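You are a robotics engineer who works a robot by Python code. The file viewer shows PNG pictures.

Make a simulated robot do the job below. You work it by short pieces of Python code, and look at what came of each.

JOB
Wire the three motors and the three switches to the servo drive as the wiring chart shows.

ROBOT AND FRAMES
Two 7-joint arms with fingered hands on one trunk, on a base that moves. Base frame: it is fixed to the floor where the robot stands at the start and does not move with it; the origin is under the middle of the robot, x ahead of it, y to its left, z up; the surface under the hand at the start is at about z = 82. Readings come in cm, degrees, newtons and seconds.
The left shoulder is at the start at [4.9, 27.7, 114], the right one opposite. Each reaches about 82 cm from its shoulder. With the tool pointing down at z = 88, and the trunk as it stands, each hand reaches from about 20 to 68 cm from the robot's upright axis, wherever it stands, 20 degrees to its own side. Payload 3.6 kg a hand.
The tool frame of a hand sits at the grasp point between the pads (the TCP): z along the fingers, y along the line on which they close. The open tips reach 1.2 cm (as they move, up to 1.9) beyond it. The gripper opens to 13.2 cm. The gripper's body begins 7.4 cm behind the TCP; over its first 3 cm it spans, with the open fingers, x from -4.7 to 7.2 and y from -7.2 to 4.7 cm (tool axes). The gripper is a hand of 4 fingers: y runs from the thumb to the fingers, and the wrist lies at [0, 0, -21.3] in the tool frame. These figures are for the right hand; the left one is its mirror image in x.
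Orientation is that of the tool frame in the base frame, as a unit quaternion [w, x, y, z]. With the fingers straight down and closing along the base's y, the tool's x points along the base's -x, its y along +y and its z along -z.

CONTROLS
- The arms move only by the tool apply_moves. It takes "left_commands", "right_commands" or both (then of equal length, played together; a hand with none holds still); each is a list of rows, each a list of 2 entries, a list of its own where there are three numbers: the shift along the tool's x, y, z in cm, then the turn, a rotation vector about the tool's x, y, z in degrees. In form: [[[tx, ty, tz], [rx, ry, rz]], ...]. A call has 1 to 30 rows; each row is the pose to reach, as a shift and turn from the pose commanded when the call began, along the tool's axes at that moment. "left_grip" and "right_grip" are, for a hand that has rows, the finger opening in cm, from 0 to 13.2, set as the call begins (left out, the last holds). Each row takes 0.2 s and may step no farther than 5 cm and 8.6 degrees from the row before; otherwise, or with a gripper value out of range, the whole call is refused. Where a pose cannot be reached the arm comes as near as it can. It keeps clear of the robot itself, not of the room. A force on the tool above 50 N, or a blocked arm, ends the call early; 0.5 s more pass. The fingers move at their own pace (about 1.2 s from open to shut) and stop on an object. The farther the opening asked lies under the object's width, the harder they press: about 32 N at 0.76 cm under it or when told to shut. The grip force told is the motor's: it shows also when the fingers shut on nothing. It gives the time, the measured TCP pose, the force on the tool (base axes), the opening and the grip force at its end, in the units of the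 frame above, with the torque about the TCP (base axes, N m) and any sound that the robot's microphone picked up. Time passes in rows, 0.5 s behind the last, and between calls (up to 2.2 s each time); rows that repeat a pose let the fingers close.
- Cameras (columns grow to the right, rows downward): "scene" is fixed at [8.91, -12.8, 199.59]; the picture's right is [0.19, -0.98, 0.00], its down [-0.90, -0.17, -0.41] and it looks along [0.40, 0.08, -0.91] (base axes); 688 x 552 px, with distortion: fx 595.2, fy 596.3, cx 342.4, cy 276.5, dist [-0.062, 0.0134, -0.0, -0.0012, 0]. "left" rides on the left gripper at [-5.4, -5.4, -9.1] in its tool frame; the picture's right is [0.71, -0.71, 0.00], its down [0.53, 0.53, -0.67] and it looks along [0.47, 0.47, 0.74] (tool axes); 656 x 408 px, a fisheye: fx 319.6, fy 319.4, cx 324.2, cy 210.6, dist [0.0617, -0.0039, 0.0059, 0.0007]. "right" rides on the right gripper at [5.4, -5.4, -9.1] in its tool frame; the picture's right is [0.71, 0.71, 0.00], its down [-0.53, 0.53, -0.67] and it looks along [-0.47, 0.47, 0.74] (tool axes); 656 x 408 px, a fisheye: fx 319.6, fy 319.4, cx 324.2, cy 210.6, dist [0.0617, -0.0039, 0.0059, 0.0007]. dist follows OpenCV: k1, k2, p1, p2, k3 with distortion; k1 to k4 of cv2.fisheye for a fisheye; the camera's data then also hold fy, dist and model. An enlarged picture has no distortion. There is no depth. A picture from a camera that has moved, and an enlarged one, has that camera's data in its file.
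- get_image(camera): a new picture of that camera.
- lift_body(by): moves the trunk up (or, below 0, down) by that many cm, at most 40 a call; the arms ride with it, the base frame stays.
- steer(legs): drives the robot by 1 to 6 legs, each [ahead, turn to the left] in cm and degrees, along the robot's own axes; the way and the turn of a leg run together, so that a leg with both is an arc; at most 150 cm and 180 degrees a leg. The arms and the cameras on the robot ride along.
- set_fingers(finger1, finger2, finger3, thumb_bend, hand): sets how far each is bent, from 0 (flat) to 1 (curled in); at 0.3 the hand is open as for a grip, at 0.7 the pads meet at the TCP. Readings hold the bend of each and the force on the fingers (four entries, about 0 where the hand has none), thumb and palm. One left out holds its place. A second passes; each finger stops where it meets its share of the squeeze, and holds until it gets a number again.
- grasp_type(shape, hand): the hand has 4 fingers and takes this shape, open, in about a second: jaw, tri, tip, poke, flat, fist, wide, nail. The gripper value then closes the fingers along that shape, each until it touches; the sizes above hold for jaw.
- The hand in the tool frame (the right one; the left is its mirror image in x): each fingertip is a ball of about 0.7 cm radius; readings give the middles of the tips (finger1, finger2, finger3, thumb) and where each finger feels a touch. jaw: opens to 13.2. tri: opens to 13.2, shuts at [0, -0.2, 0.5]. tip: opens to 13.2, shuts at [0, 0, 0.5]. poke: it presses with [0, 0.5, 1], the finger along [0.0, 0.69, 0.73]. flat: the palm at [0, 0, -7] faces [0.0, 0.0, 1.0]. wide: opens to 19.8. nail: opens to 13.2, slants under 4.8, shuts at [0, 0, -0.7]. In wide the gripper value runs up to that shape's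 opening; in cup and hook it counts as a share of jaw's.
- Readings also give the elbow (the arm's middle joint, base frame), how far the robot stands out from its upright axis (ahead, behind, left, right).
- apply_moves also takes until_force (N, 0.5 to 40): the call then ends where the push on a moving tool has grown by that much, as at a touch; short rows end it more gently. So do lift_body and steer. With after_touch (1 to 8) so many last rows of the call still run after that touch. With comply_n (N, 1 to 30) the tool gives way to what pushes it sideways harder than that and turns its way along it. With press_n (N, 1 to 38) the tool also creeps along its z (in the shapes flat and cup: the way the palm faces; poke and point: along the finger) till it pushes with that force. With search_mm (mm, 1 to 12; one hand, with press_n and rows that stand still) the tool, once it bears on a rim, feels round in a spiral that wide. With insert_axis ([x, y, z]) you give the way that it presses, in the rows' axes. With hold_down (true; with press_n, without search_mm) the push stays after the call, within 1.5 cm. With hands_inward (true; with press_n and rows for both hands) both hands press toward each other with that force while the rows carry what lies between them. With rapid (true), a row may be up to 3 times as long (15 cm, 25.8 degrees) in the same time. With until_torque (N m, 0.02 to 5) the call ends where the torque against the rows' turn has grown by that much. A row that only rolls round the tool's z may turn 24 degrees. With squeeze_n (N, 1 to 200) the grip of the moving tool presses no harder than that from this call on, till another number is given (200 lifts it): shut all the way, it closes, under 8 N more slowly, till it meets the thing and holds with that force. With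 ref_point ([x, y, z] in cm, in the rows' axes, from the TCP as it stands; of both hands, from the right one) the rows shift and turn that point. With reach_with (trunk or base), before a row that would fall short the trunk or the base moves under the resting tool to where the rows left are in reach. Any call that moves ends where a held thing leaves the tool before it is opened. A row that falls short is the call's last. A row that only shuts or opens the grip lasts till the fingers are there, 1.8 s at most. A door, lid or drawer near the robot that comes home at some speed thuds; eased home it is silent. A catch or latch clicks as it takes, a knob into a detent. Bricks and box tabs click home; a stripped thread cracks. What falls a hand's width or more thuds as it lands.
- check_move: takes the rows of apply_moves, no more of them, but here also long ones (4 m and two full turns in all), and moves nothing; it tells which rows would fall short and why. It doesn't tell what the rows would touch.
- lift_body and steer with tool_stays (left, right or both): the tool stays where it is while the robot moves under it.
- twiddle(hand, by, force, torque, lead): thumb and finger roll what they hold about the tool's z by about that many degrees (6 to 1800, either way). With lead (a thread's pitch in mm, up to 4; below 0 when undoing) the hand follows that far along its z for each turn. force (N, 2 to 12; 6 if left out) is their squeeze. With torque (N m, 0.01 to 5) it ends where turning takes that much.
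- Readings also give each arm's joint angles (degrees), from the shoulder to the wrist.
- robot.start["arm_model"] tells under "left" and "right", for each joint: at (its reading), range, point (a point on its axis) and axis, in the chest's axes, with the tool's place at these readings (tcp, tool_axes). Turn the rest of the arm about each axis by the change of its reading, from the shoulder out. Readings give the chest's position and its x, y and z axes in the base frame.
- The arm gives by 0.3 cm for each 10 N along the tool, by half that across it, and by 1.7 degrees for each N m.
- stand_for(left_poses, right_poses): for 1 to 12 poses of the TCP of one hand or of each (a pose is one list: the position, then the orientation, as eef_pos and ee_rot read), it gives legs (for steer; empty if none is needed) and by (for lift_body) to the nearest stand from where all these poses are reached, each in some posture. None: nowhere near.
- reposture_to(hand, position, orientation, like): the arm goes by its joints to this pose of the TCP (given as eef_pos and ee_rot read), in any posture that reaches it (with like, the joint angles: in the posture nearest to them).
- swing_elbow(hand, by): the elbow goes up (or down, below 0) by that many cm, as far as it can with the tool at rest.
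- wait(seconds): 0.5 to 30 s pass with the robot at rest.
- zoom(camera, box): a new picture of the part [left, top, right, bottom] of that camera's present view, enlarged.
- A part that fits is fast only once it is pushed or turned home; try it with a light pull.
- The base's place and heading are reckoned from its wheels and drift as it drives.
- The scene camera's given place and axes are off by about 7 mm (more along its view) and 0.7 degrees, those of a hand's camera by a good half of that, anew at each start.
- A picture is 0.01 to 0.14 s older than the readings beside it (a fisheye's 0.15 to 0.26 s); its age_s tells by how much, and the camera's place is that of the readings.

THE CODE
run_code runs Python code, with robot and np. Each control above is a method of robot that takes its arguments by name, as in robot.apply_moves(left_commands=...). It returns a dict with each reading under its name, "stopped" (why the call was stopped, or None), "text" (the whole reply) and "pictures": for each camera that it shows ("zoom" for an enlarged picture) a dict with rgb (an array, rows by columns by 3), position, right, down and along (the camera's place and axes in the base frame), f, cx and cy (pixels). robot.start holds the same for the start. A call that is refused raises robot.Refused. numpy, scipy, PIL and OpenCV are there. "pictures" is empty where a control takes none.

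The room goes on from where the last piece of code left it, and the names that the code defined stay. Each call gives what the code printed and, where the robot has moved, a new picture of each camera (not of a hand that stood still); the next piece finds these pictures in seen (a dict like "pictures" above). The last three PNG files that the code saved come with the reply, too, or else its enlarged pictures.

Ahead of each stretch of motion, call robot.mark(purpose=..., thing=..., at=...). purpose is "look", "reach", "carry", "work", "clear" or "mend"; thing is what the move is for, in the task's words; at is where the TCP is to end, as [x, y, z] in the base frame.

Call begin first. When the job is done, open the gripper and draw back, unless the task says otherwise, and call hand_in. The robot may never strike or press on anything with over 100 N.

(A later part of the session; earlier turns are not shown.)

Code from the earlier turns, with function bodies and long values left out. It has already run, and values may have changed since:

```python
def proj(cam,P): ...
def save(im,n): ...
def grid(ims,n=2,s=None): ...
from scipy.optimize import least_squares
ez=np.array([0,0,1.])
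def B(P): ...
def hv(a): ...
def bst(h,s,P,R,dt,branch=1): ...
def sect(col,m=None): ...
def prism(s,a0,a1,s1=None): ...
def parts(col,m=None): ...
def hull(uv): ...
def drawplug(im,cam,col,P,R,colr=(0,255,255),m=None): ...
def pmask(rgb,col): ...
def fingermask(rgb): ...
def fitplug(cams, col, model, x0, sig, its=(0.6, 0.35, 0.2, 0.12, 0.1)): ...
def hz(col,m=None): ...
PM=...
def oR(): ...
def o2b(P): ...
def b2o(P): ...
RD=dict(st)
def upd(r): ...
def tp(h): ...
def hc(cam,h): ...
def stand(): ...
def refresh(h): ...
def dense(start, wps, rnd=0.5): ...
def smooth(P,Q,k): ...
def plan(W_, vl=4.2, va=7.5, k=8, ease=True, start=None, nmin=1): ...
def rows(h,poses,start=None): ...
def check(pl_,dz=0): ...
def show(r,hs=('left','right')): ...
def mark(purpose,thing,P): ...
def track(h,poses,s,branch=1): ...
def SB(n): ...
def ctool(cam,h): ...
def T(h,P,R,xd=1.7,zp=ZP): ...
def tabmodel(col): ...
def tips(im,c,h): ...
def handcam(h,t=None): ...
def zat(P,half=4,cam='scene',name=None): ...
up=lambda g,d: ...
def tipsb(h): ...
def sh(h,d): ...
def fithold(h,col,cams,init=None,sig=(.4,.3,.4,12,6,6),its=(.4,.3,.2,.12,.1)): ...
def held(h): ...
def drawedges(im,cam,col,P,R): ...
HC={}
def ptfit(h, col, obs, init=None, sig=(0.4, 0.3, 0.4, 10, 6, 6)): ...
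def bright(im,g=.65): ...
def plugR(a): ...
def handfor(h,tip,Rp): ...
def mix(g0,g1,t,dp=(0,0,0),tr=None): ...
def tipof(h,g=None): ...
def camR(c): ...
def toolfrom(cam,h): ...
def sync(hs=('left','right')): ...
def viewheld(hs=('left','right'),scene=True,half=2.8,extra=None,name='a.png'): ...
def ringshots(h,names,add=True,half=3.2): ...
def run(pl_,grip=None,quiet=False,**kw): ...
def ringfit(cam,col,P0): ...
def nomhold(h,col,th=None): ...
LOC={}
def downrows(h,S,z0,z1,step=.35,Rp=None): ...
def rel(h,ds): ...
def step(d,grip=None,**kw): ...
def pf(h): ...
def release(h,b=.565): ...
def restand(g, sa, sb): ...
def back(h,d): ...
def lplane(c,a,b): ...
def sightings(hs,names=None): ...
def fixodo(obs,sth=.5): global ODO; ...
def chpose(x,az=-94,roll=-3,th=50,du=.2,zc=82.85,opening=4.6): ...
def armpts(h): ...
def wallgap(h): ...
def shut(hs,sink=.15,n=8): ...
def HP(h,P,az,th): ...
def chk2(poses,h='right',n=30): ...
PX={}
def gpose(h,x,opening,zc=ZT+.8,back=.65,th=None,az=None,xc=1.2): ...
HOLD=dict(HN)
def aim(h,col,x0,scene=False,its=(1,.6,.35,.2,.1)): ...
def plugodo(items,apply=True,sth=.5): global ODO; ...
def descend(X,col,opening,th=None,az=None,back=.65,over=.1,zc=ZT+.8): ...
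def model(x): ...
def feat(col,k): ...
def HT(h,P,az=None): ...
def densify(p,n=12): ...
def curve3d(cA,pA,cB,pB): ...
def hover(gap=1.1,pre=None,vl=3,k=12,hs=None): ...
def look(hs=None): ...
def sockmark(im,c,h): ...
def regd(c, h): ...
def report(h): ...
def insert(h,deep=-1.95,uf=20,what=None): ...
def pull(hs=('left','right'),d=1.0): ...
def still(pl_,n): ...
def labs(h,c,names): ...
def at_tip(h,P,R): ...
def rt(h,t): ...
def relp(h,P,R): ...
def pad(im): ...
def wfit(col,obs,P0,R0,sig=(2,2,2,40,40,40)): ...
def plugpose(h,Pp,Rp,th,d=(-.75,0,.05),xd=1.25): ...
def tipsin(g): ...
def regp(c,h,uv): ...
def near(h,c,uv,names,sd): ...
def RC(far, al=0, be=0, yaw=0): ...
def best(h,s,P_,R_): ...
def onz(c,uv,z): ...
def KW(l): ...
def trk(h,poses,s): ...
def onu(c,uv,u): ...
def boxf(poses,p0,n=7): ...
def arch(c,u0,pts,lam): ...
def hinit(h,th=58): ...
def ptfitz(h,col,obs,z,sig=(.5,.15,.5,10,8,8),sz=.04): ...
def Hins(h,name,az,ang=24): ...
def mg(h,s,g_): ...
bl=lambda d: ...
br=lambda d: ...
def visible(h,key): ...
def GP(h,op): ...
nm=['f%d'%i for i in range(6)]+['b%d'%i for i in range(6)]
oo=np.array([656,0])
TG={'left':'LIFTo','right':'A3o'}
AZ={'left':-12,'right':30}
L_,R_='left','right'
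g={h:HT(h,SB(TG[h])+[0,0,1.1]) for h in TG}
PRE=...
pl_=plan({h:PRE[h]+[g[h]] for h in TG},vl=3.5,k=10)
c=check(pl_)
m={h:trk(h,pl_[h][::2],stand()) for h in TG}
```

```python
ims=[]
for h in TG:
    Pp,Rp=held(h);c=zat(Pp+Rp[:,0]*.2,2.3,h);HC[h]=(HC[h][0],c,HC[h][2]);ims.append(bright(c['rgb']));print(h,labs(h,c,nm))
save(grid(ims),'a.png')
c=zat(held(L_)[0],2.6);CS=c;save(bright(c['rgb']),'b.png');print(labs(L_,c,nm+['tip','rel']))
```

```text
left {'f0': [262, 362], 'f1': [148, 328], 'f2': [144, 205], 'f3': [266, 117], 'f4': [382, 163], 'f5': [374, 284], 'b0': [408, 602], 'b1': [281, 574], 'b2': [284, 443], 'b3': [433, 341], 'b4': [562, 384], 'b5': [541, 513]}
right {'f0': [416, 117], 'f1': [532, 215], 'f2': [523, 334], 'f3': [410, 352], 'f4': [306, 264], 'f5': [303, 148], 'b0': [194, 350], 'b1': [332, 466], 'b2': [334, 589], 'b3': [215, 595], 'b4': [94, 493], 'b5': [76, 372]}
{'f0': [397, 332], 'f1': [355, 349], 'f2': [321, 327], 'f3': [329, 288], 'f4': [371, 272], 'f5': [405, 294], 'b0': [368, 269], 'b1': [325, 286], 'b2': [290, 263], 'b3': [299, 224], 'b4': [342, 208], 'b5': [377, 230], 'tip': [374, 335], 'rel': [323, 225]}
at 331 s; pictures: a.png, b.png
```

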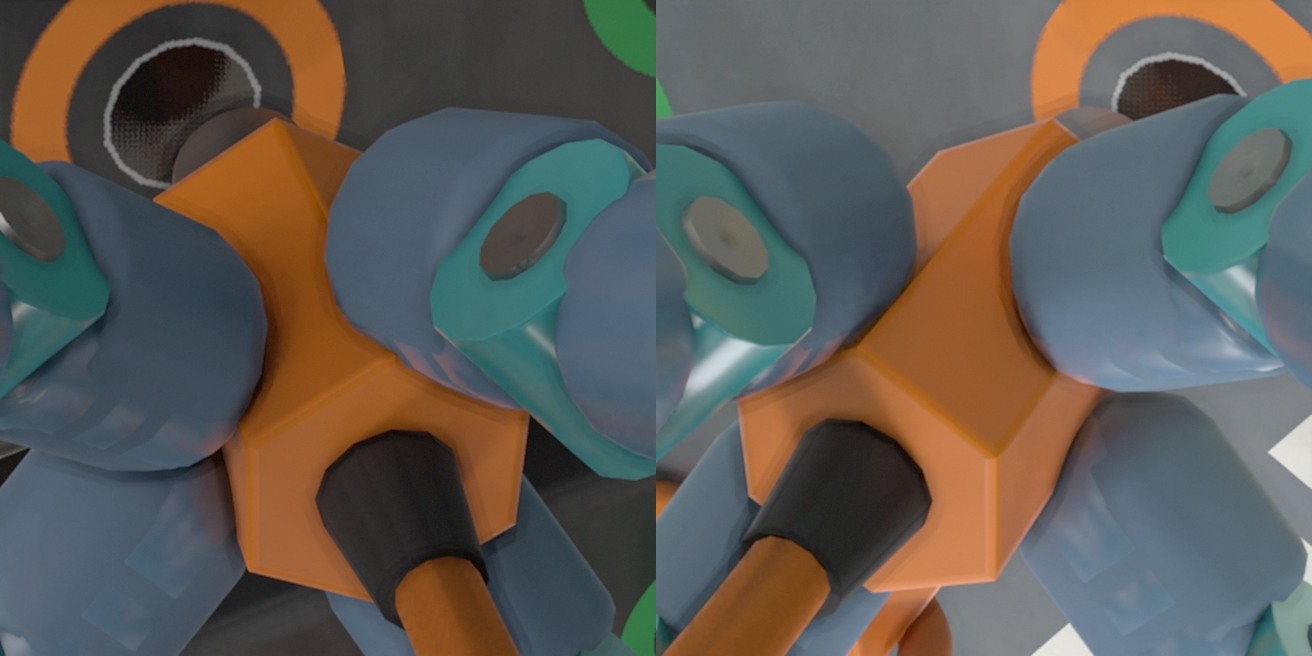

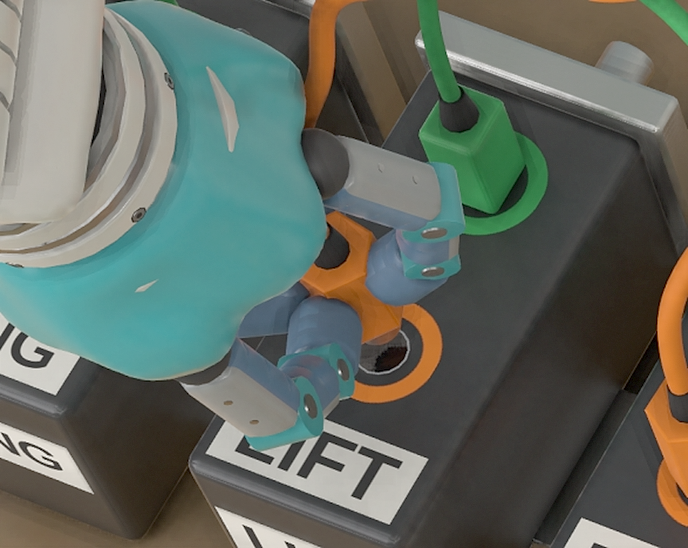

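```python
A=lambda c,l,off=(0,0):[(c,k,np.array(u,float)-off,s) for k,u,s in l]
obsL=A(HC[L_][1],[('f3',(277,116),.025),('f2',(152,200),.05),('b2',(246,447),.03),('b1',(249,571),.025),('b3',(392,357),.03),('b4',(529,408),.05),('b5',(516,523),.035)])
HOLD[L_]=ptfit(L_,'o',obsL,init=hinit(L_),sig=(.7,.1,.7,12,20,6))
obsR=A(HC[R_][1],[('f0',(1055,118),.025),('f5',(938,151),.03),('b0',(857,349),.03),('b1',(993,457),.025),('b2',(995,582),.025),('b3',(872,592),.05),('b5',(738,399),.06),('b4',(749,497),.05)],oo)
HOLD[R_]=ptfit(R_,'o',obsR,init=hinit(R_),sig=(.7,.1,.7,12,20,6))
ims=[]
for h in TG:
    report(h);Pp,Rp=held(h);print(HOLD[h][0],np.degrees(np.arccos(HOLD[h][1][2,0])),((tipsb(h)-Pp)@Rp).round(2).tolist());c=HC[h][1];im=drawedges(bright(c['rgb']),c,'o',Pp,Rp);sockmark(im,c,h);ims.append(im)
c=regp(CS,L_,np.array([385.,351]));im=drawedges(bright(c['rgb']),c,'o',*held(L_));sockmark(im,c,L_);ims.append(pad(im))
save(grid(ims,3),'a.png')
```

```text
left fit [ 0.16  0.18 -0.49 -1.92 19.18 -0.55] sd [0.07 0.06 0.05 0.98 0.62 0.77] res [0.01, 0.02, 0.01, 0.02, 0.02, 0.06, 0.02]
right fit [ 0.21 -0.17  0.07 -0.94  6.42 -0.19] sd [0.06 0.06 0.04 0.87 0.49 0.7 ] res [0.02, 0.01, 0.02, 0.02, 0.02, 0.03, 0.16, 0.02]
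left tip-ring [ 0.27 -0.17  0.71] axis [ 0.11  0.01 -0.99] [-0.17 -0.99 -0.02]
[ 0.53 -0.29  1.  ] 12.857525327893475 [[-0.7, -0.85, 1.31], [-0.68, 0.36, 1.41], [-0.82, 1.15, -0.53], [-0.78, -1.34, -0.52]]
right tip-ring [ 0.26 -0.09  1.13] axis [ 0.04  0.04 -1.  ] [ 0.51 -0.86 -0.01]
[-0.18  0.07  0.74] 25.583068827372635 [[0.01, 1.05, 1.12], [-0.06, -0.76, 1.09], [-0.83, -0.91, -0.74], [-0.89, 1.36, -0.74]]
shift [-0.06  0.19  0.07]
at 331 s; pictures: a.png
```

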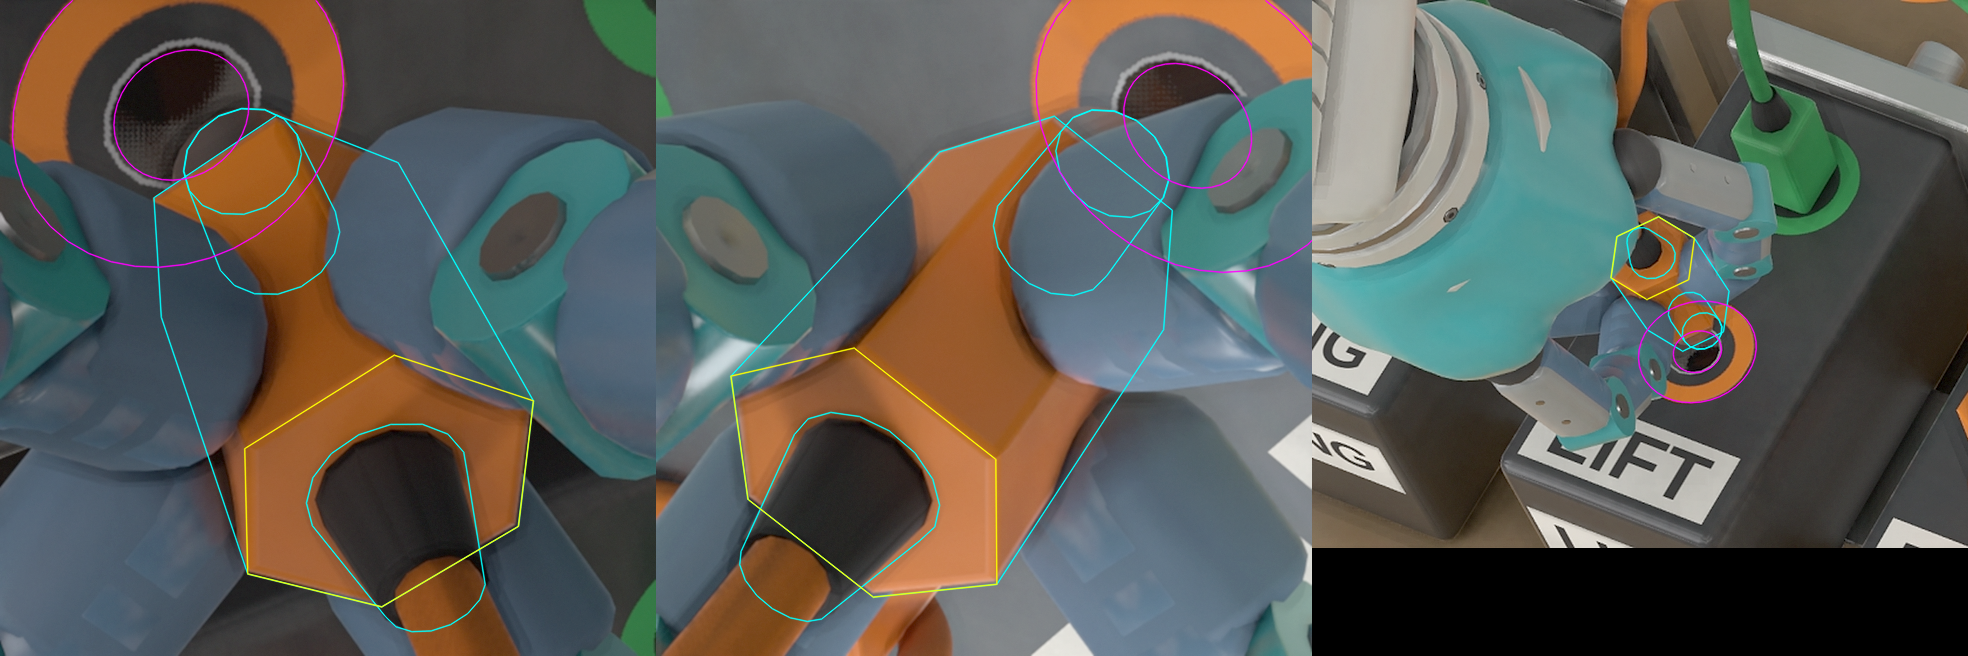

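```python
c=HC[R_][1]
def onplane(c,uv,z):
    d=c['along']+c['right']*(uv[0]-c['cx'])/c['f']+c['down']*(uv[1]-c['cy'])/c.get('fy',c['f']);return c['position']+d*(z-c['position'][2])/d[2]
P=np.array([onplane(c,np.array(u,float)-oo,88.96) for u in [(1115,95),(1121,73),(1143,59),(1172,55),(1205,63),(1230,78),(1244,94)]])
P2=np.array([onplane(c,np.array(u,float)-oo,88.96) for u in [(1031,95),(1034,62),(1046,28),(1064,3),(1290,3),(1310,26)]])
s=least_squares(lambda x:np.r_[np.linalg.norm(P[:,:2]-x[:2],axis=1)-x[2],np.linalg.norm(P2[:,:2]-x[:2],axis=1)-1.47],[58.1,13.9,.68]);print(s.x,s.fun.round(2),LOC[R_])
if np.linalg.norm(s.x[:2]-LOC[R_][:2])<.2: LOC[R_][:2]=s.x[:2]
insert(L_,what='orange plug into LIFT motor')
```

```text
[58.13 13.84  0.63] [ 0.04  0.05 -0.   -0.04 -0.04 -0.01  0.01  0.04  0.01 -0.02 -0.04  0.06  0.05] [58.07 13.89 88.96]
left_touch [[-0.48, -0.27, 0.22], [0.22, 0.56, 0.46], [1.35, 0.01, 0.16], [0.11, -1.35, 0.32]]
right_touch [[0.91, 0.13, 0.58], [0.22, 0.99, 0.51], [-1.31, -0.14, 0.12], [-0.04, -1.22, 0.38]]
heard snap
left t 333.2 tcp [57.26 45.95 91.12] F [-2.1   0.27 10.7 ] w 2.86 ff [10.2, 13.9, 21.4, 0.0, 22.5, 0.0] q [86, 77, -114, 106, -98, 42, 94] err [0.   0.   0.49] [-0.21 -0.45 -0.27]
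left depth [ 0.03 -0.01 -1.45] HEARD snap
at 333 s; pictures: scene, left
```

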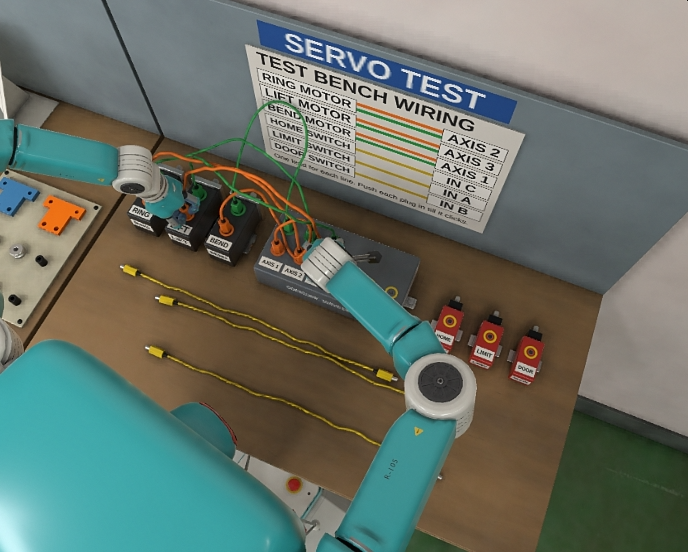

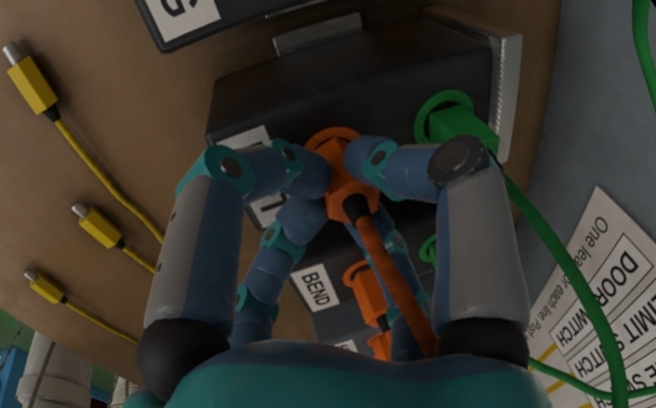

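```python
hd=insert(R_,what='orange plug into AXIS 3')
if hd: pull()
```

```text
STOPPED stopped in row 8 (right hand): the force on the tool changed by as much as was asked; the commanded pose now lies on the row's line, as far along as the tool got
left_touch [[-0.56, -0.12, 0.29], [0.19, 0.59, 0.46], [1.36, -0.08, 0.25], [0.12, -1.37, 0.18]]
right_touch [[1.0, 0.15, 0.6], [0.19, 0.99, 0.48], [-1.12, -0.08, 0.19], [-0.08, -1.23, 0.3]]
right t 335.2 tcp [57.93 13.46 92.38] F [-1.   -1.54  4.6 ] w 2.56 ff [16.0, 16.8, 18.8, 0.1, 19.4, 0.0] q [83, 13, -86, 69, -110, 54, 84] err [ 0.06 -0.04  2.03] [ 0.01 -0.06 -0.4 ]
right depth [ 0.07 -0.04  0.08] HEARD None
at 335 s; pictures: scene, right
```

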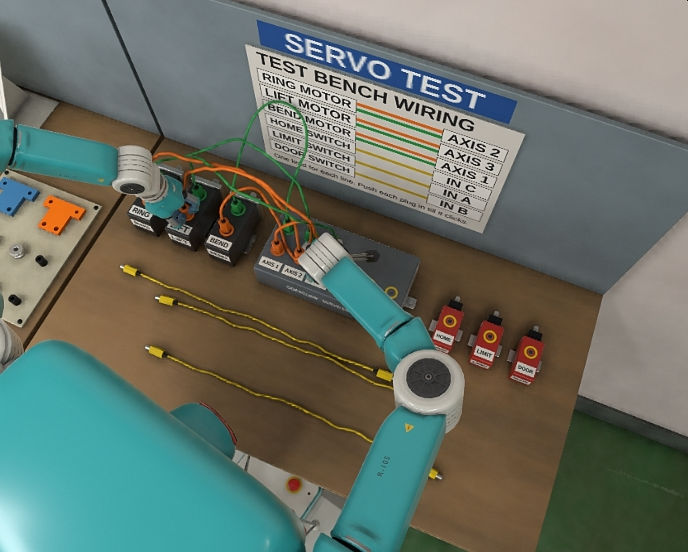

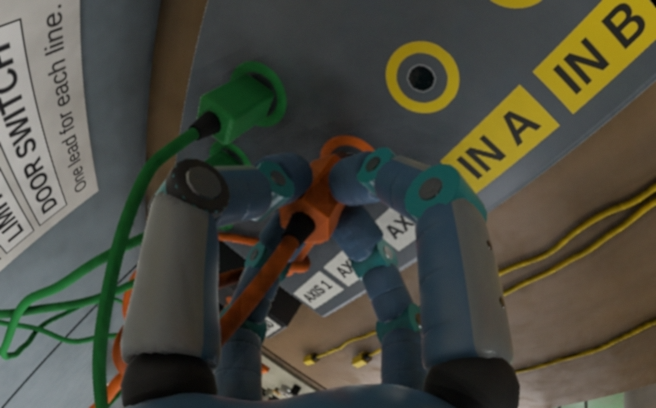

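```python
h=R_;Pp,Rp=held(h);c=zat(Pp+Rp[:,0]*.6,2.5,h);HC[h]=(zat(Pp+Rp[:,0],3),c,zat(Pp+Rp[:,0]*1.5,3.5,L_))
im=drawedges(bright(c['rgb']),c,'o',Pp,Rp);sockmark(im,c,h)
save(grid([bright(c['rgb']),im]),'a.png');print(labs(h,c,nm+['tip']))
save(grid([pad(bright(HC[h][0]['rgb'])),bright(HC[h][2]['rgb'])]),'b.png')
print(B(RD['right_contact_force']),[ (k,RD[k]) for k in RD if 'torque' in k])
```

```text
{'f0': [377, 159], 'f1': [487, 247], 'f2': [479, 358], 'f3': [373, 380], 'f4': [274, 301], 'f5': [271, 193], 'b0': [191, 375], 'b1': [323, 479], 'b2': [324, 596], 'b3': [209, 608], 'b4': [92, 516], 'b5': [76, 402], 'tip': [431, 204]}
[-1.   -1.54  4.6 ] [('left_torque', [-0.01, 0.03, 0.0]), ('right_torque', [0.02, 0.01, 0.02])]
at 335 s; pictures: a.png, b.png
```

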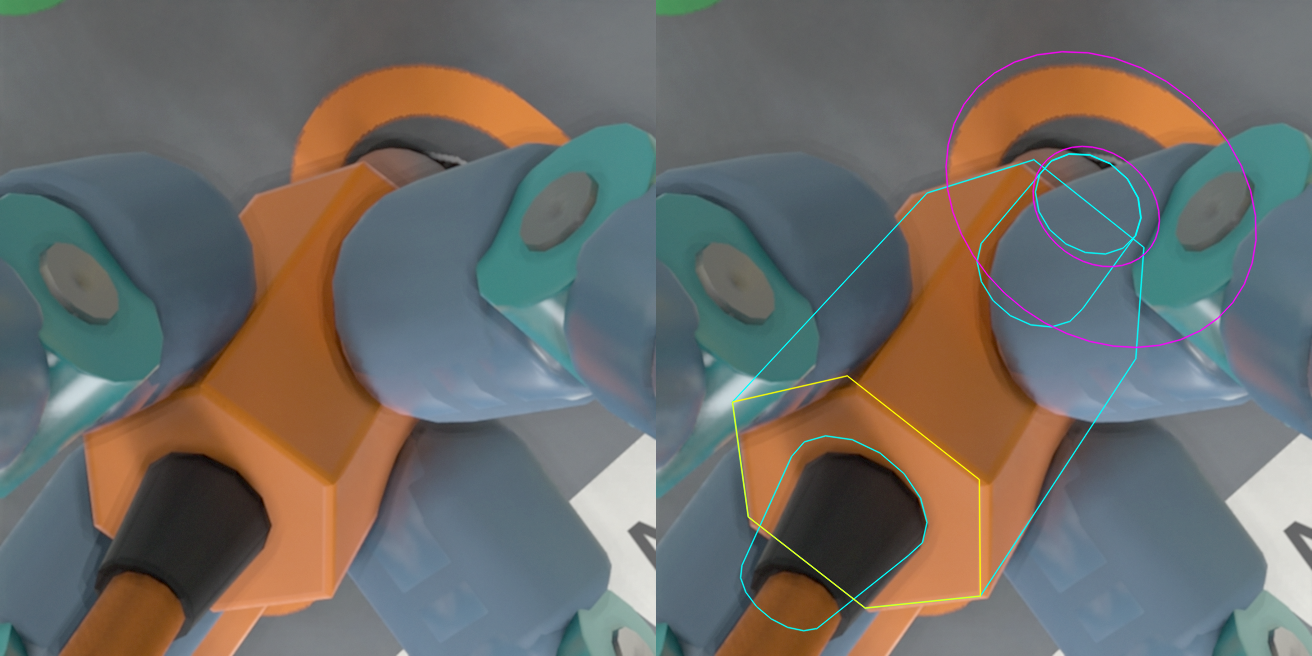

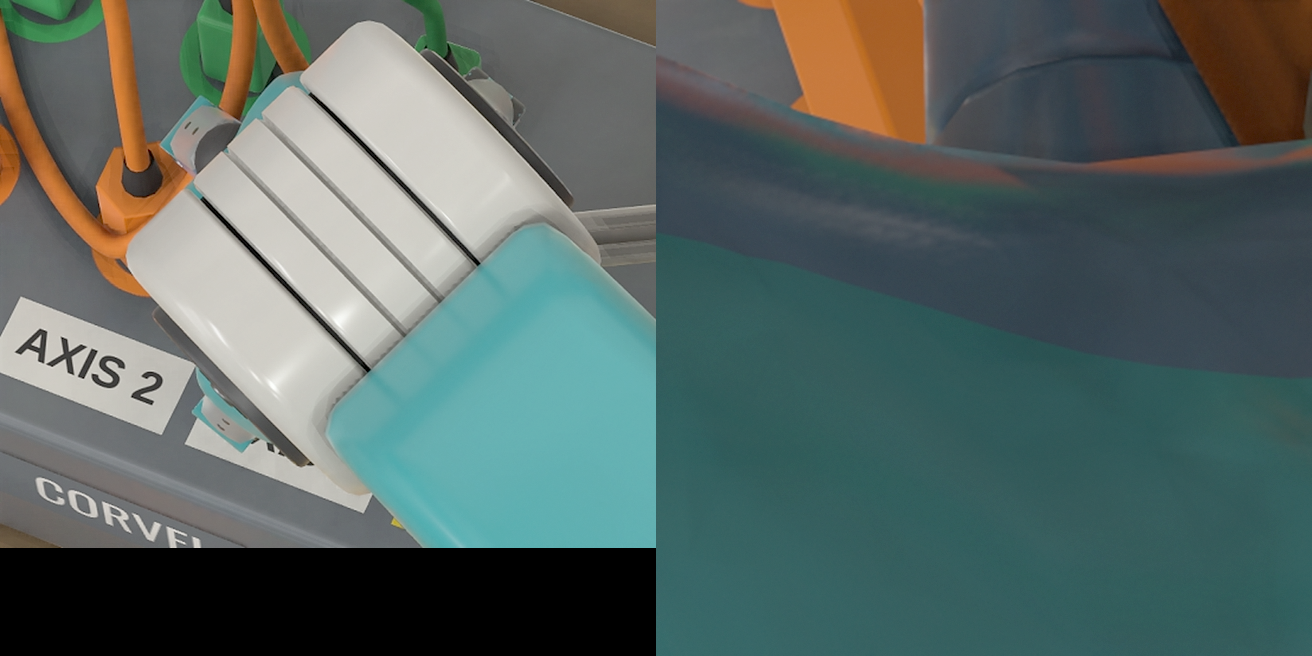

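```python
c=HC[R_][1]
P2=np.array([onplane(c,np.array(u,float),88.96) for u in [(292,175),(297,135),(315,104),(350,78),(400,65),(450,67),(500,86),(540,112),(568,140)]])
P1=np.array([onplane(c,np.array(u,float),88.96) for u in [(345,155),(370,125),(410,114),(450,117),(490,135),(508,149)]])
P0=np.array([onplane(c,np.array(u,float),88.96) for u in [(435,153),(450,156),(466,162)]])
s=least_squares(lambda x:np.r_[np.linalg.norm(P2[:,:2]-x[:2],axis=1)-1.47,np.linalg.norm(P1[:,:2]-x[:2],axis=1)-x[2]],[58.1,13.9,1]);print(s.x,s.fun.round(2),LOC[R_],np.linalg.norm(P0[:,:2]-s.x[:2],axis=1))
print(ringfit(c,'o',LOC[R_]))
LOC[R_][:2]=s.x[:2]
obsR=A(c,[('f0',(362,162),.025),('f5',(254,195),.03),('b0',(199,386),.03),('b1',(332,483),.025),('b2',(332,597),.025),('b3',(214,611),.05),('b5',(84,430),.06),('b4',(95,526),.04)])
H1=ptfit(R_,'o',obsR,init=hinit(R_),sig=(.7,.1,.7,12,20,6));H0=HOLD[R_];HOLD[R_]=H1;report(R_)
HOLD[R_]=ptfitz(R_,'o',obsR,88.96);report(R_)
Pp,Rp=held(R_);im=drawedges(bright(c['rgb']),c,'o',Pp,Rp);sockmark(im,c,R_);save(im,'a.png')
```

```text
[58.06 13.91  1.01] [-0.    0.02  0.01 -0.01 -0.02 -0.01 -0.01  0.01  0.03  0.    0.01 -0.01 -0.   -0.   -0.  ] [58.13 13.84 88.96] [0.63 0.64 0.65]
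(array([58.  , 13.94, 88.96]), np.float64(1.500579879711332), 32)
right fit [ 0.17 -0.19  0.05 -0.68  9.77  0.21] sd [0.06 0.06 0.04 0.85 0.49 0.7 ] res [0.02, 0.0, 0.01, 0.01, 0.02, 0.03, 0.12, 0.02]
right tip-ring [ 0.29 -0.03  0.12] axis [ 0.06  0.02 -1.  ] [ 0.49 -0.87  0.01]
right fit [ 0.12 -0.1  -0.05  0.24 -0.02  0.52] res [0.01, 0.01, 0.01, 0.01, 0.0, 0.01, 0.11, 0.01]
right tip-ring [0.31 0.07 0.01] axis [ 0.06  0.01 -1.  ] [ 0.49 -0.87  0.02]
at 335 s; pictures: a.png
```

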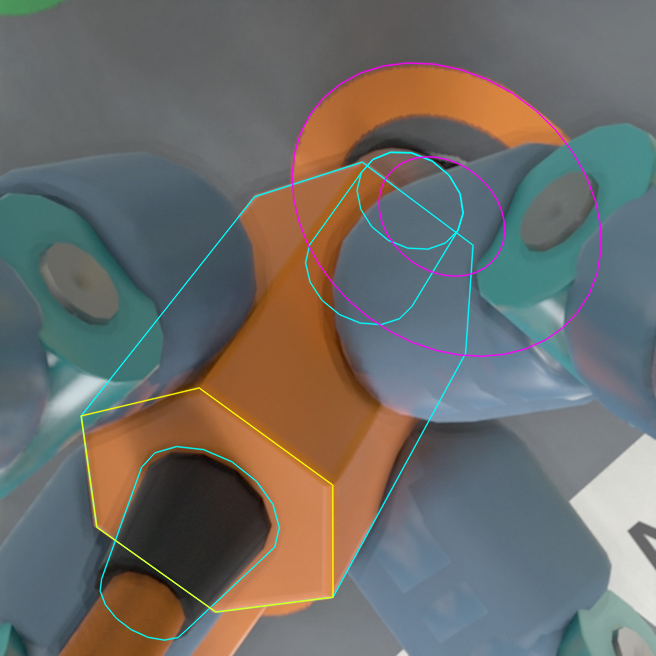

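```python
h=R_;LOC[h][:2]=[58.02,13.92];S=LOC[h]-[.03,0,0]
pl_={h:[up(tp(h),.45)]+downrows(h,S,.5,.5,Rp=plugR(AZ[h]))+downrows(h,S,.25,-1.95,step=.4,Rp=plugR(AZ[h]))}
mark('mend','orange plug into AXIS 3',pl_[h][-1][0])
r=run(pl_,until_force=19);print(h,'depth',tipof(h)-LOC[h],'HEARD',r.get('heard'))
if r.get('heard'): pull()
```

```text
left_touch [[-0.58, -0.1, 0.31], [0.15, 0.6, 0.5], [1.49, -0.1, 0.19], [0.02, -1.41, 0.12]]
right_touch [[0.98, 0.21, 0.75], [0.19, 1.01, 0.65], [-1.24, -0.04, 0.22], [-0.18, -1.14, 0.29]]
heard snap
right t 337.8 tcp [57.87 13.34 91.14] F [-3.07 -2.4  18.3 ] w 2.35 ff [20.7, 21.1, 20.7, 0.0, 20.7, 0.0] q [82, 12, -86, 64, -105, 55, 78] err [ 0.1  -0.1   0.69] [ 0.33 -0.35  0.23]
right depth [ 0.09 -0.08 -1.25] HEARD snap
left t 338.9 tcp [57.41 45.89 91.49] F [-2.4  -0.72 -7.9 ] w 2.82 ff [8.5, 11.1, 20.4, 0.1, 20.1, 0.1]
right t 338.9 tcp [57.78 13.42 91.14] F [-2.71  0.24  0.4 ] w 2.36 ff [16.5, 17.7, 20.6, 0.0, 20.1, 0.0]
depths [np.float64(-1.08), np.float64(-1.26)]
at 339 s; pictures: scene, right, left
```

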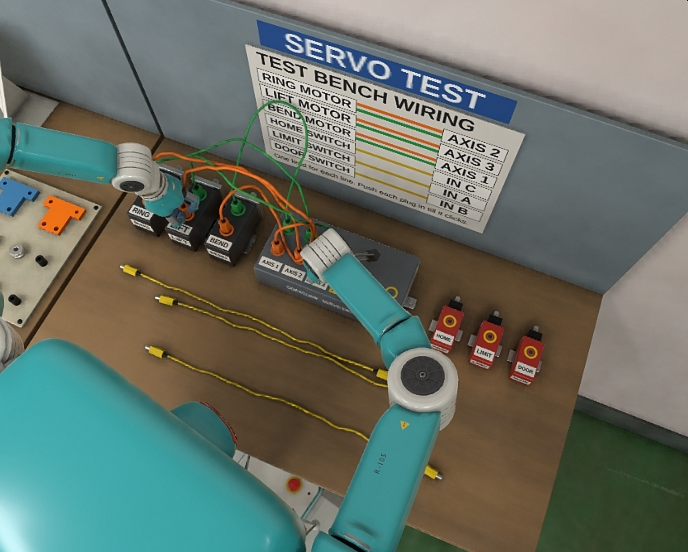

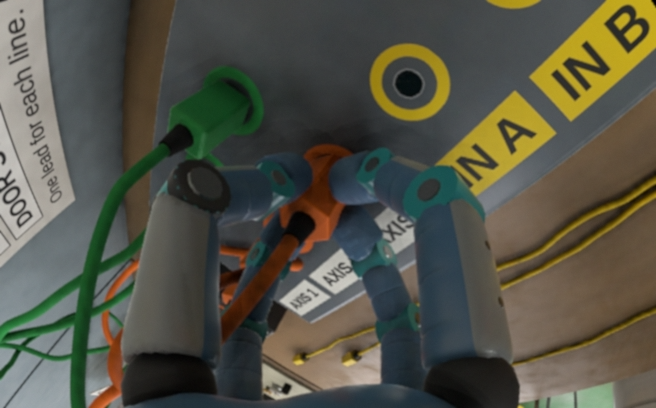

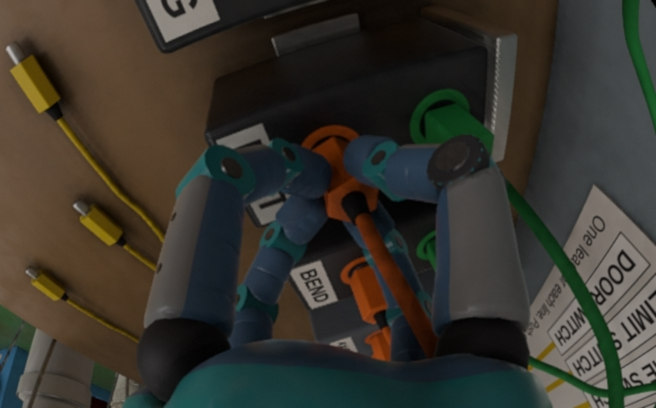

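```python
r=step({L_:[[0,0,-.2],[0,0,-.25]],R_:[[0,0,.3],[0,0,.45]]});print([round((tipof(h)-LOC[h])[2],2) for h in TG],r.get('heard'))
print(PM['y'],sect('y').round(2))
ims=[]
for k in [('Y3',0),('Y3',1),('Y2',0),('Y1',0)]:
    c=zat((*PX[k][:2],83),4.5);x,n_,e,sd=fitplug([c],'y',tabmodel('y'),PX[k],np.array([.6,.6,3]),its=(1,.6,.35,.2,.1));print(k,x,x-PX[k],n_,round(e,3),sd)
    ims.append(drawplug(bright(c['rgb']),c,'y',*tabmodel('y')(x)[:2]))
save(grid(ims,2),'a.png')
```

```text
left t 339.8 tcp [57.46 45.88 91.51] F [-4.64 -0.28 -5.8 ] w 2.82 ff [9.7, 12.4, 20.7, 0.0, 20.0, 0.0]
right t 339.8 tcp [57.81 13.38 91.36] F [-2.93 -0.63 -7.3 ] w 2.26 ff [15.4, 16.0, 19.3, 0.0, 19.3, 0.0]
[np.float64(-1.06), np.float64(-1.04)] None
{'L': 3.0, 'Rc': 0.89, 'pl': 1.2, 'pr': 0.36, 'rl': 1.0} [[ 0.89  0.  ]
 [ 0.45  0.77]
 [-0.44  0.77]
 [-0.89  0.  ]
 [-0.45 -0.77]
 [ 0.45 -0.77]]
('Y3', 0) [30.08 38.69 90.57] [-0.01 -0.3   0.15] 36 0.009 [0.01 0.02 0.49]
('Y3', 1) [ 29.69 -20.16 -97.41] [-0.5  -0.24 -7.55] 29 0.012 [0.01 0.02 0.63]
('Y2', 0) [40.74 42.38 97.14] [-0.05 -0.02  5.49] 36 0.008 [0.01 0.02 0.48]
('Y1', 0) [43.76 53.13 90.47] [ 0.01  0.01 -0.55] 35 0.012 [0.01 0.02 0.49]
at 340 s; pictures: scene, a.png
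```

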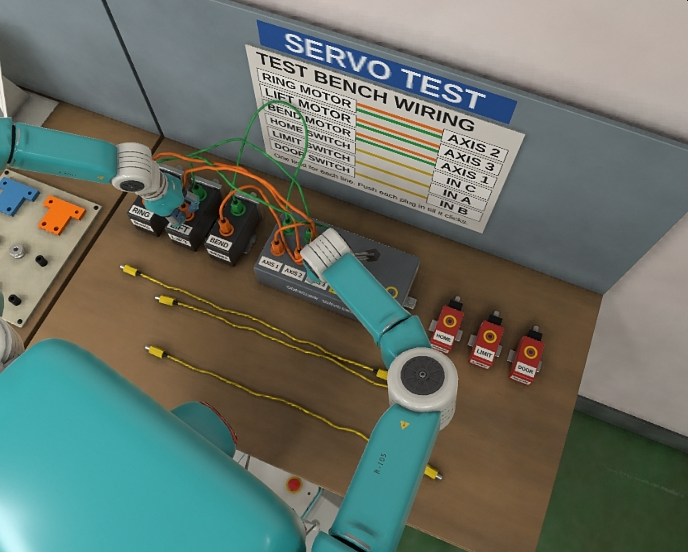

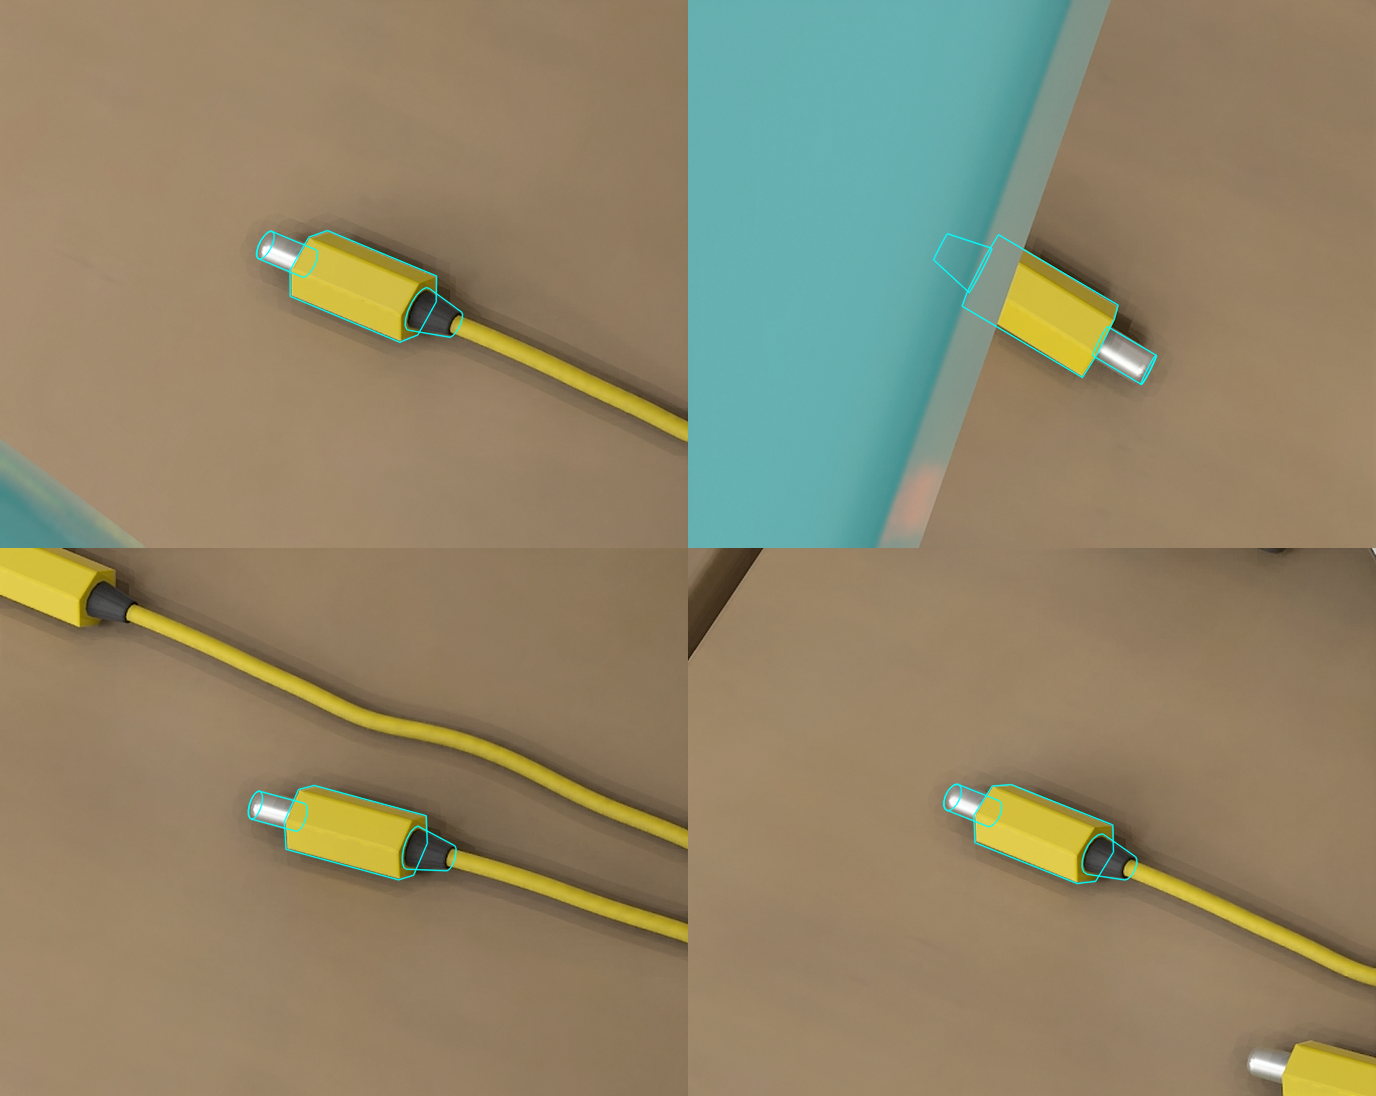

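```python
PX[('Y3',0)]=np.array([30.08,38.69,90.57]);PX[('Y3',1)]=np.array([29.69,-20.16,-97.4]);PX[('Y2',0)]=np.array([40.74,42.38,97.14])
X={L_:PX[('Y3',0)].copy(),R_:PX[('Y3',1)].copy()};THS={h:np.radians(50) for h in X};AZP={L_:None,R_:-95};BK={h:.8 for h in X};OPY=4.0
G={h:GP(h,OPY) for h in X};s0={h:up(tp(h),-.15) for h in X}
def bk(g,d): return (g[0]-g[1][:,2]*d,g[1])
Wp={L_:[bk(s0[L_],5),(np.array([47,44.5,97.]),mix(s0[L_],G[L_],.25)[1]),(np.array([36,40,94.5]),mix(s0[L_],G[L_],.8)[1]),up(G[L_],5.5)],
    R_:[bk(s0[R_],5),(np.array([47.5,5,97.]),mix(s0[R_],G[R_],.25)[1]),(np.array([36,-12,95.]),mix(s0[R_],G[R_],.8)[1]),up(G[R_],5.5)]}
pl_=plan(Wp,start=s0);pl_={h:[s0[h]]*2+pl_[h] for h in pl_};print(len(pl_[L_]),check(pl_))
for h in X: print(h,trk(h,pl_[h][::2]+[G[h]],stand()),G[h][0])
print(np.array([p for p,_ in pl_[L_]]).round(1)[::2]);print(np.array([p for p,_ in pl_[R_]]).round(1)[::2])
```

```text
19 every row is in reach
left [37, 35, 27, 19, 16, 15, 15, 16, 18, 21, 25] [30.08 38.28 84.56]
right [36, 38, 46, 49, 44, 40, 35, 31, 25, 22, 22] [ 29.78 -19.76  84.56]
[[57.5 45.9 91.4]
 [57.1 46.  93.1]
 [53.6 45.7 96.5]
 [48.3 44.7 96.9]
 [44.8 43.6 96.5]
 [41.9 42.4 95.8]
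 [39.  41.2 95.2]
 [36.  40.1 94.3]
 [32.1 38.9 91.6]
 [30.1 38.3 90.1]]
[[ 57.8  13.4  91.2]
 [ 57.3  13.   92.8]
 [ 53.7  10.2  96.2]
 [ 48.7   5.9  96.8]
 [ 45.2   1.5  96.6]
 [ 42.1  -2.9  96.1]
 [ 39.1  -7.4  95.5]
 [ 36.  -11.9  94.8]
 [ 31.9 -17.1  91.8]
 [ 29.8 -19.8  90.1]]
at 340 s; pictures: scene
```

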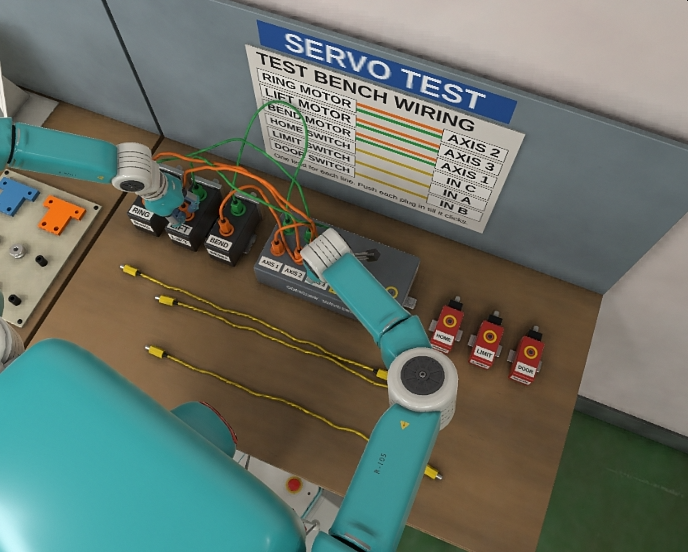

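```python
mark('clear','orange lead in LIFT and AXIS 3; on to a yellow lead',pl_[L_][-1][0])
r=run(pl_,grip={L_:OPY,R_:OPY})
ims=[]
for h in X:
    x,im=aim(h,'y',X[h]);X[h]=x;ims+=im
save(grid(ims),'a.png')
```

```text
left t 344.1 tcp [30.2  38.44 90.12] F [-0.03 -0.31 -0.9 ] w 4.09 ff [0.0, 0.1, 0.1, 0.0, 0.0, 0.0] q [90, 24, -119, 124, -84, 90, 82] err [0.12 0.16 0.05] [-0.   -0.26 -0.18]
right t 344.1 tcp [ 29.86 -19.87  90.19] F [ 0.43 -1.03  0.1 ] w 4.09 ff [0.1, 0.0, 0.0, 0.1, 0.0, 0.1] q [88, 36, -119, 119, -105, 98, 54] err [ 0.09 -0.11  0.13] [ 0.26 -0.14  0.02]
left aim [29.95 38.93 90.43] d [-0.13  0.24 -0.14] 16 0.004 [0.01 0.03 0.62]
right aim [ 29.81 -19.57 -61.12] d [ 0.12  0.59 36.28] 7 0.025 [0.03 0.03 2.05]
at 344 s; pictures: scene, right, left, a.png
```

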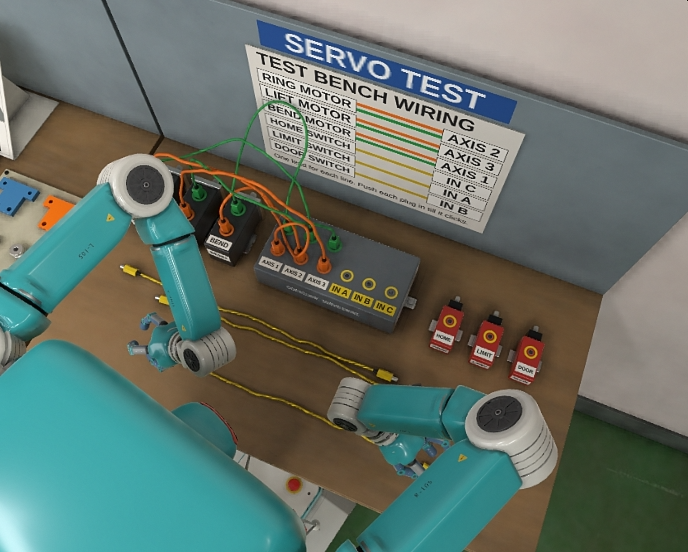

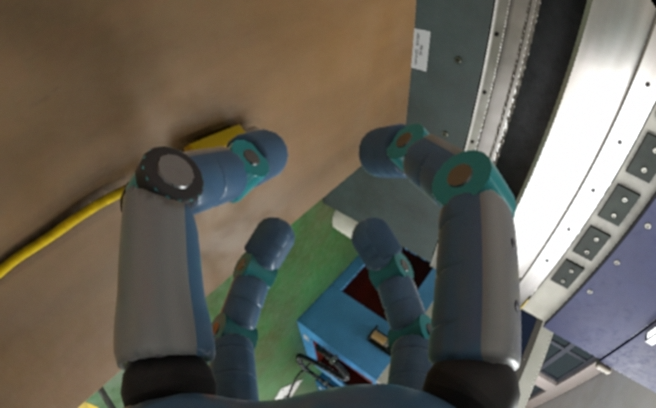

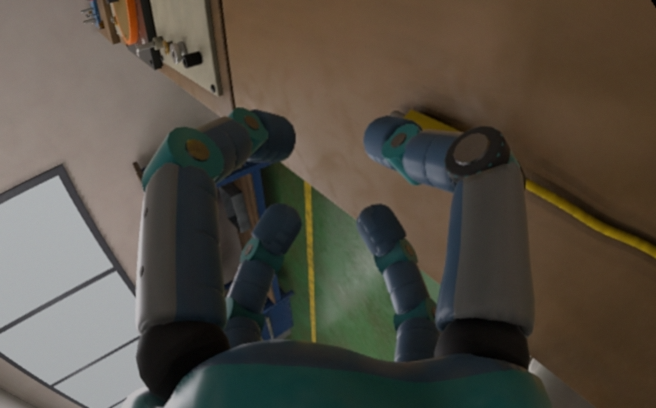

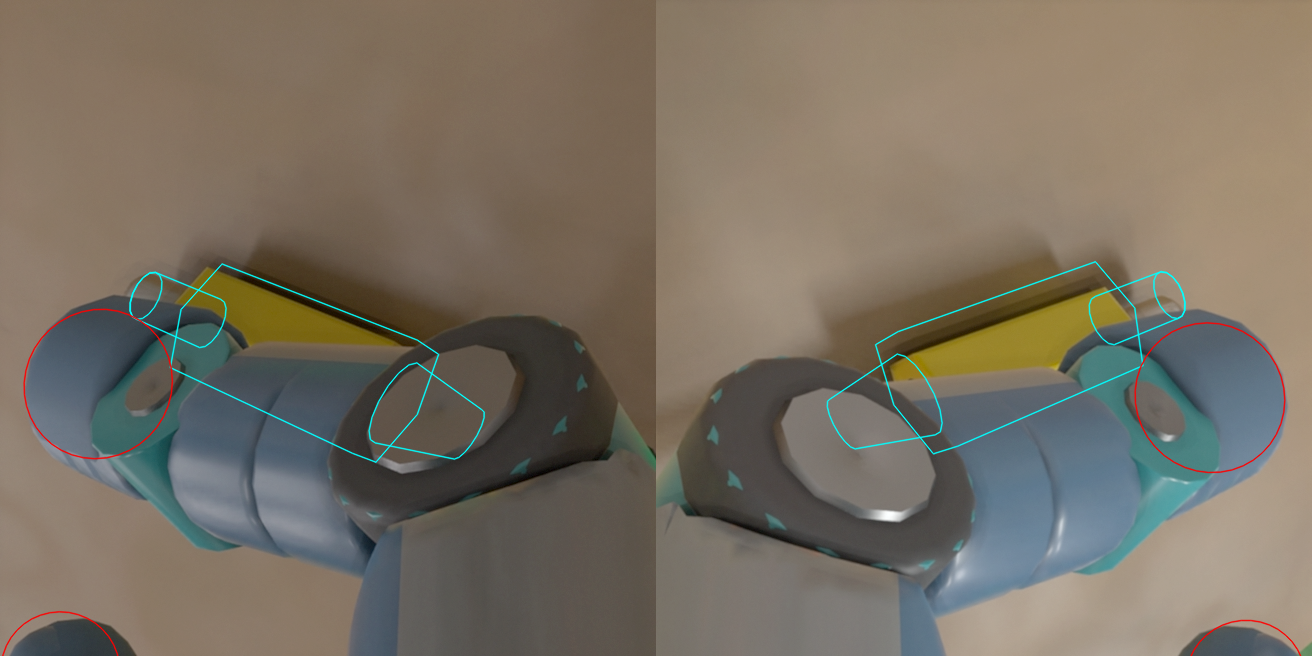

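```python
x0=PX[('Y3',1)];c=zat((*x0[:2],83),2.5,R_);Pp,Rp,_=tabmodel('y')(x0)
print({n:proj(c,Pp+Rp@feat('y',n))[0].round().astype(int).tolist() for n in nm})
ims=[bright(c['rgb'])]
x,k,e,sd=fitplug([c],'y',tabmodel('y'),x0+[-.2,0,0],np.array([.6,.6,.3]),its=(.6,.35,.2,.1));print(x,k,e,sd)
ims.append(drawplug(bright(c['rgb']),c,'y',*tabmodel('y')(x)[:2]));CR=c
save(grid(ims),'a.png')
```

```text
{'f0': [470, 187], 'f1': [535, 264], 'f2': [548, 358], 'f3': [500, 375], 'f4': [440, 304], 'f5': [424, 211], 'b0': [145, 302], 'b1': [216, 389], 'b2': [244, 491], 'b3': [203, 503], 'b4': [138, 423], 'b5': [108, 324]}
[ 29.32 -20.18 -97.66] 19 0.009744872581088644 [0.01 0.03 0.37]
at 344 s; pictures: a.png
```

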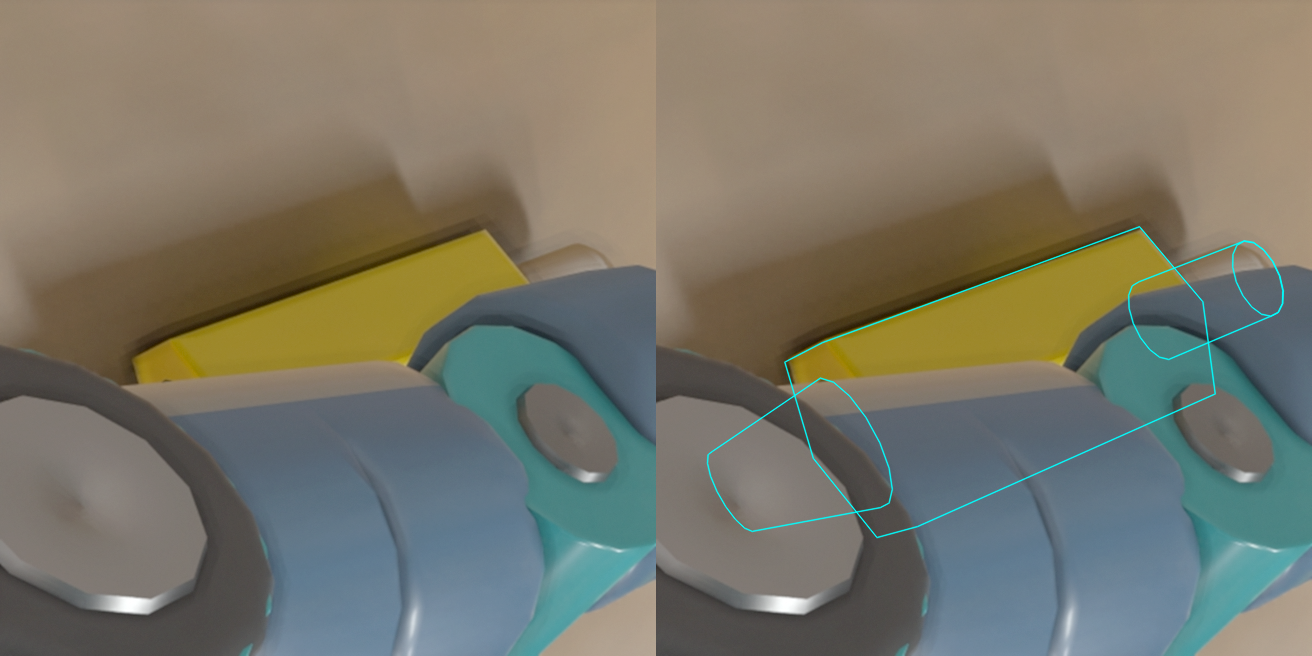

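```python
X={L_:np.array([29.92,39.05,90.4]),R_:np.array([29.45,-20.05,-97.6])};AZP={L_:None,R_:-96.5}
G={h:GP(h,OPY) for h in X};E={L_:up(G[L_],-.4),R_:up(G[R_],-.2)}
pl_=plan({h:[up(G[h],3),E[h]] for h in G},vl=.62,k=5);print(check(pl_))
mark('reach','plugs of the first yellow lead',E[L_][0])
r=run(pl_,until_force=6)
def seat(col):
    ims=[];out={}
    for h in X:
        tb=tipsb(h);lo=tb[np.argsort(tb[:,2])[:2]];x,im=aim(h,col,X[h],its=(.6,.35,.2,.1));ims+=im;t=hv(x[2]);m=lo.mean(0)-np.r_[x[:2],0]
        print(h,'tips z',lo[:,2],'along',round(m@t,2),'lateral',round(m@np.cross(ez,t),2));X[h]=x;out[h]=(m@t,m@np.cross(ez,t),t)
    save(grid(ims),'a.png');return out
SE=seat('y')
```

```text
every row is in reach
left_touch [None, None, [3.06, -0.37, 0.9], [0.39, -2.7, 1.17]]
right_touch [None, None, [-3.04, -0.38, 0.87], [-0.35, -2.8, 1.13]]
left t 347.2 tcp [29.78 38.64 84.26] F [ 0.23 -1.08  3.6 ] w 4.09 ff [0.1, 0.1, 2.1, 0.0, 2.7, 0.2] q [83, 19, -123, 116, -89, 88, 81] err [-0.15  0.    0.1 ] [ 0.09 -0.3  -0.  ]
right t 347.2 tcp [ 29.52 -19.51  84.48] F [ 0.55 -0.19  4.2 ] w 3.93 ff [0.0, 0.0, 1.2, 0.0, 2.4, 0.0] q [81, 31, -121, 110, -109, 96, 54] err [0.   0.14 0.11] [ 0.08 -0.09  0.23]
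left aim [29.77 39.68 78.28] d [ -0.15   0.63 -12.12] 11 0.03 [0.02 0.03 1.46]
left tips z [82.48 82.53] along -1.8 lateral -0.42
right aim [  29.51  -19.95 -101.52] d [ 0.06  0.1  -3.92] 21 0.019 [0.02 0.03 0.74]
right tips z [82.77 82.79] along -1.15 lateral -0.15
at 347 s; pictures: scene, right, left, a.png
```

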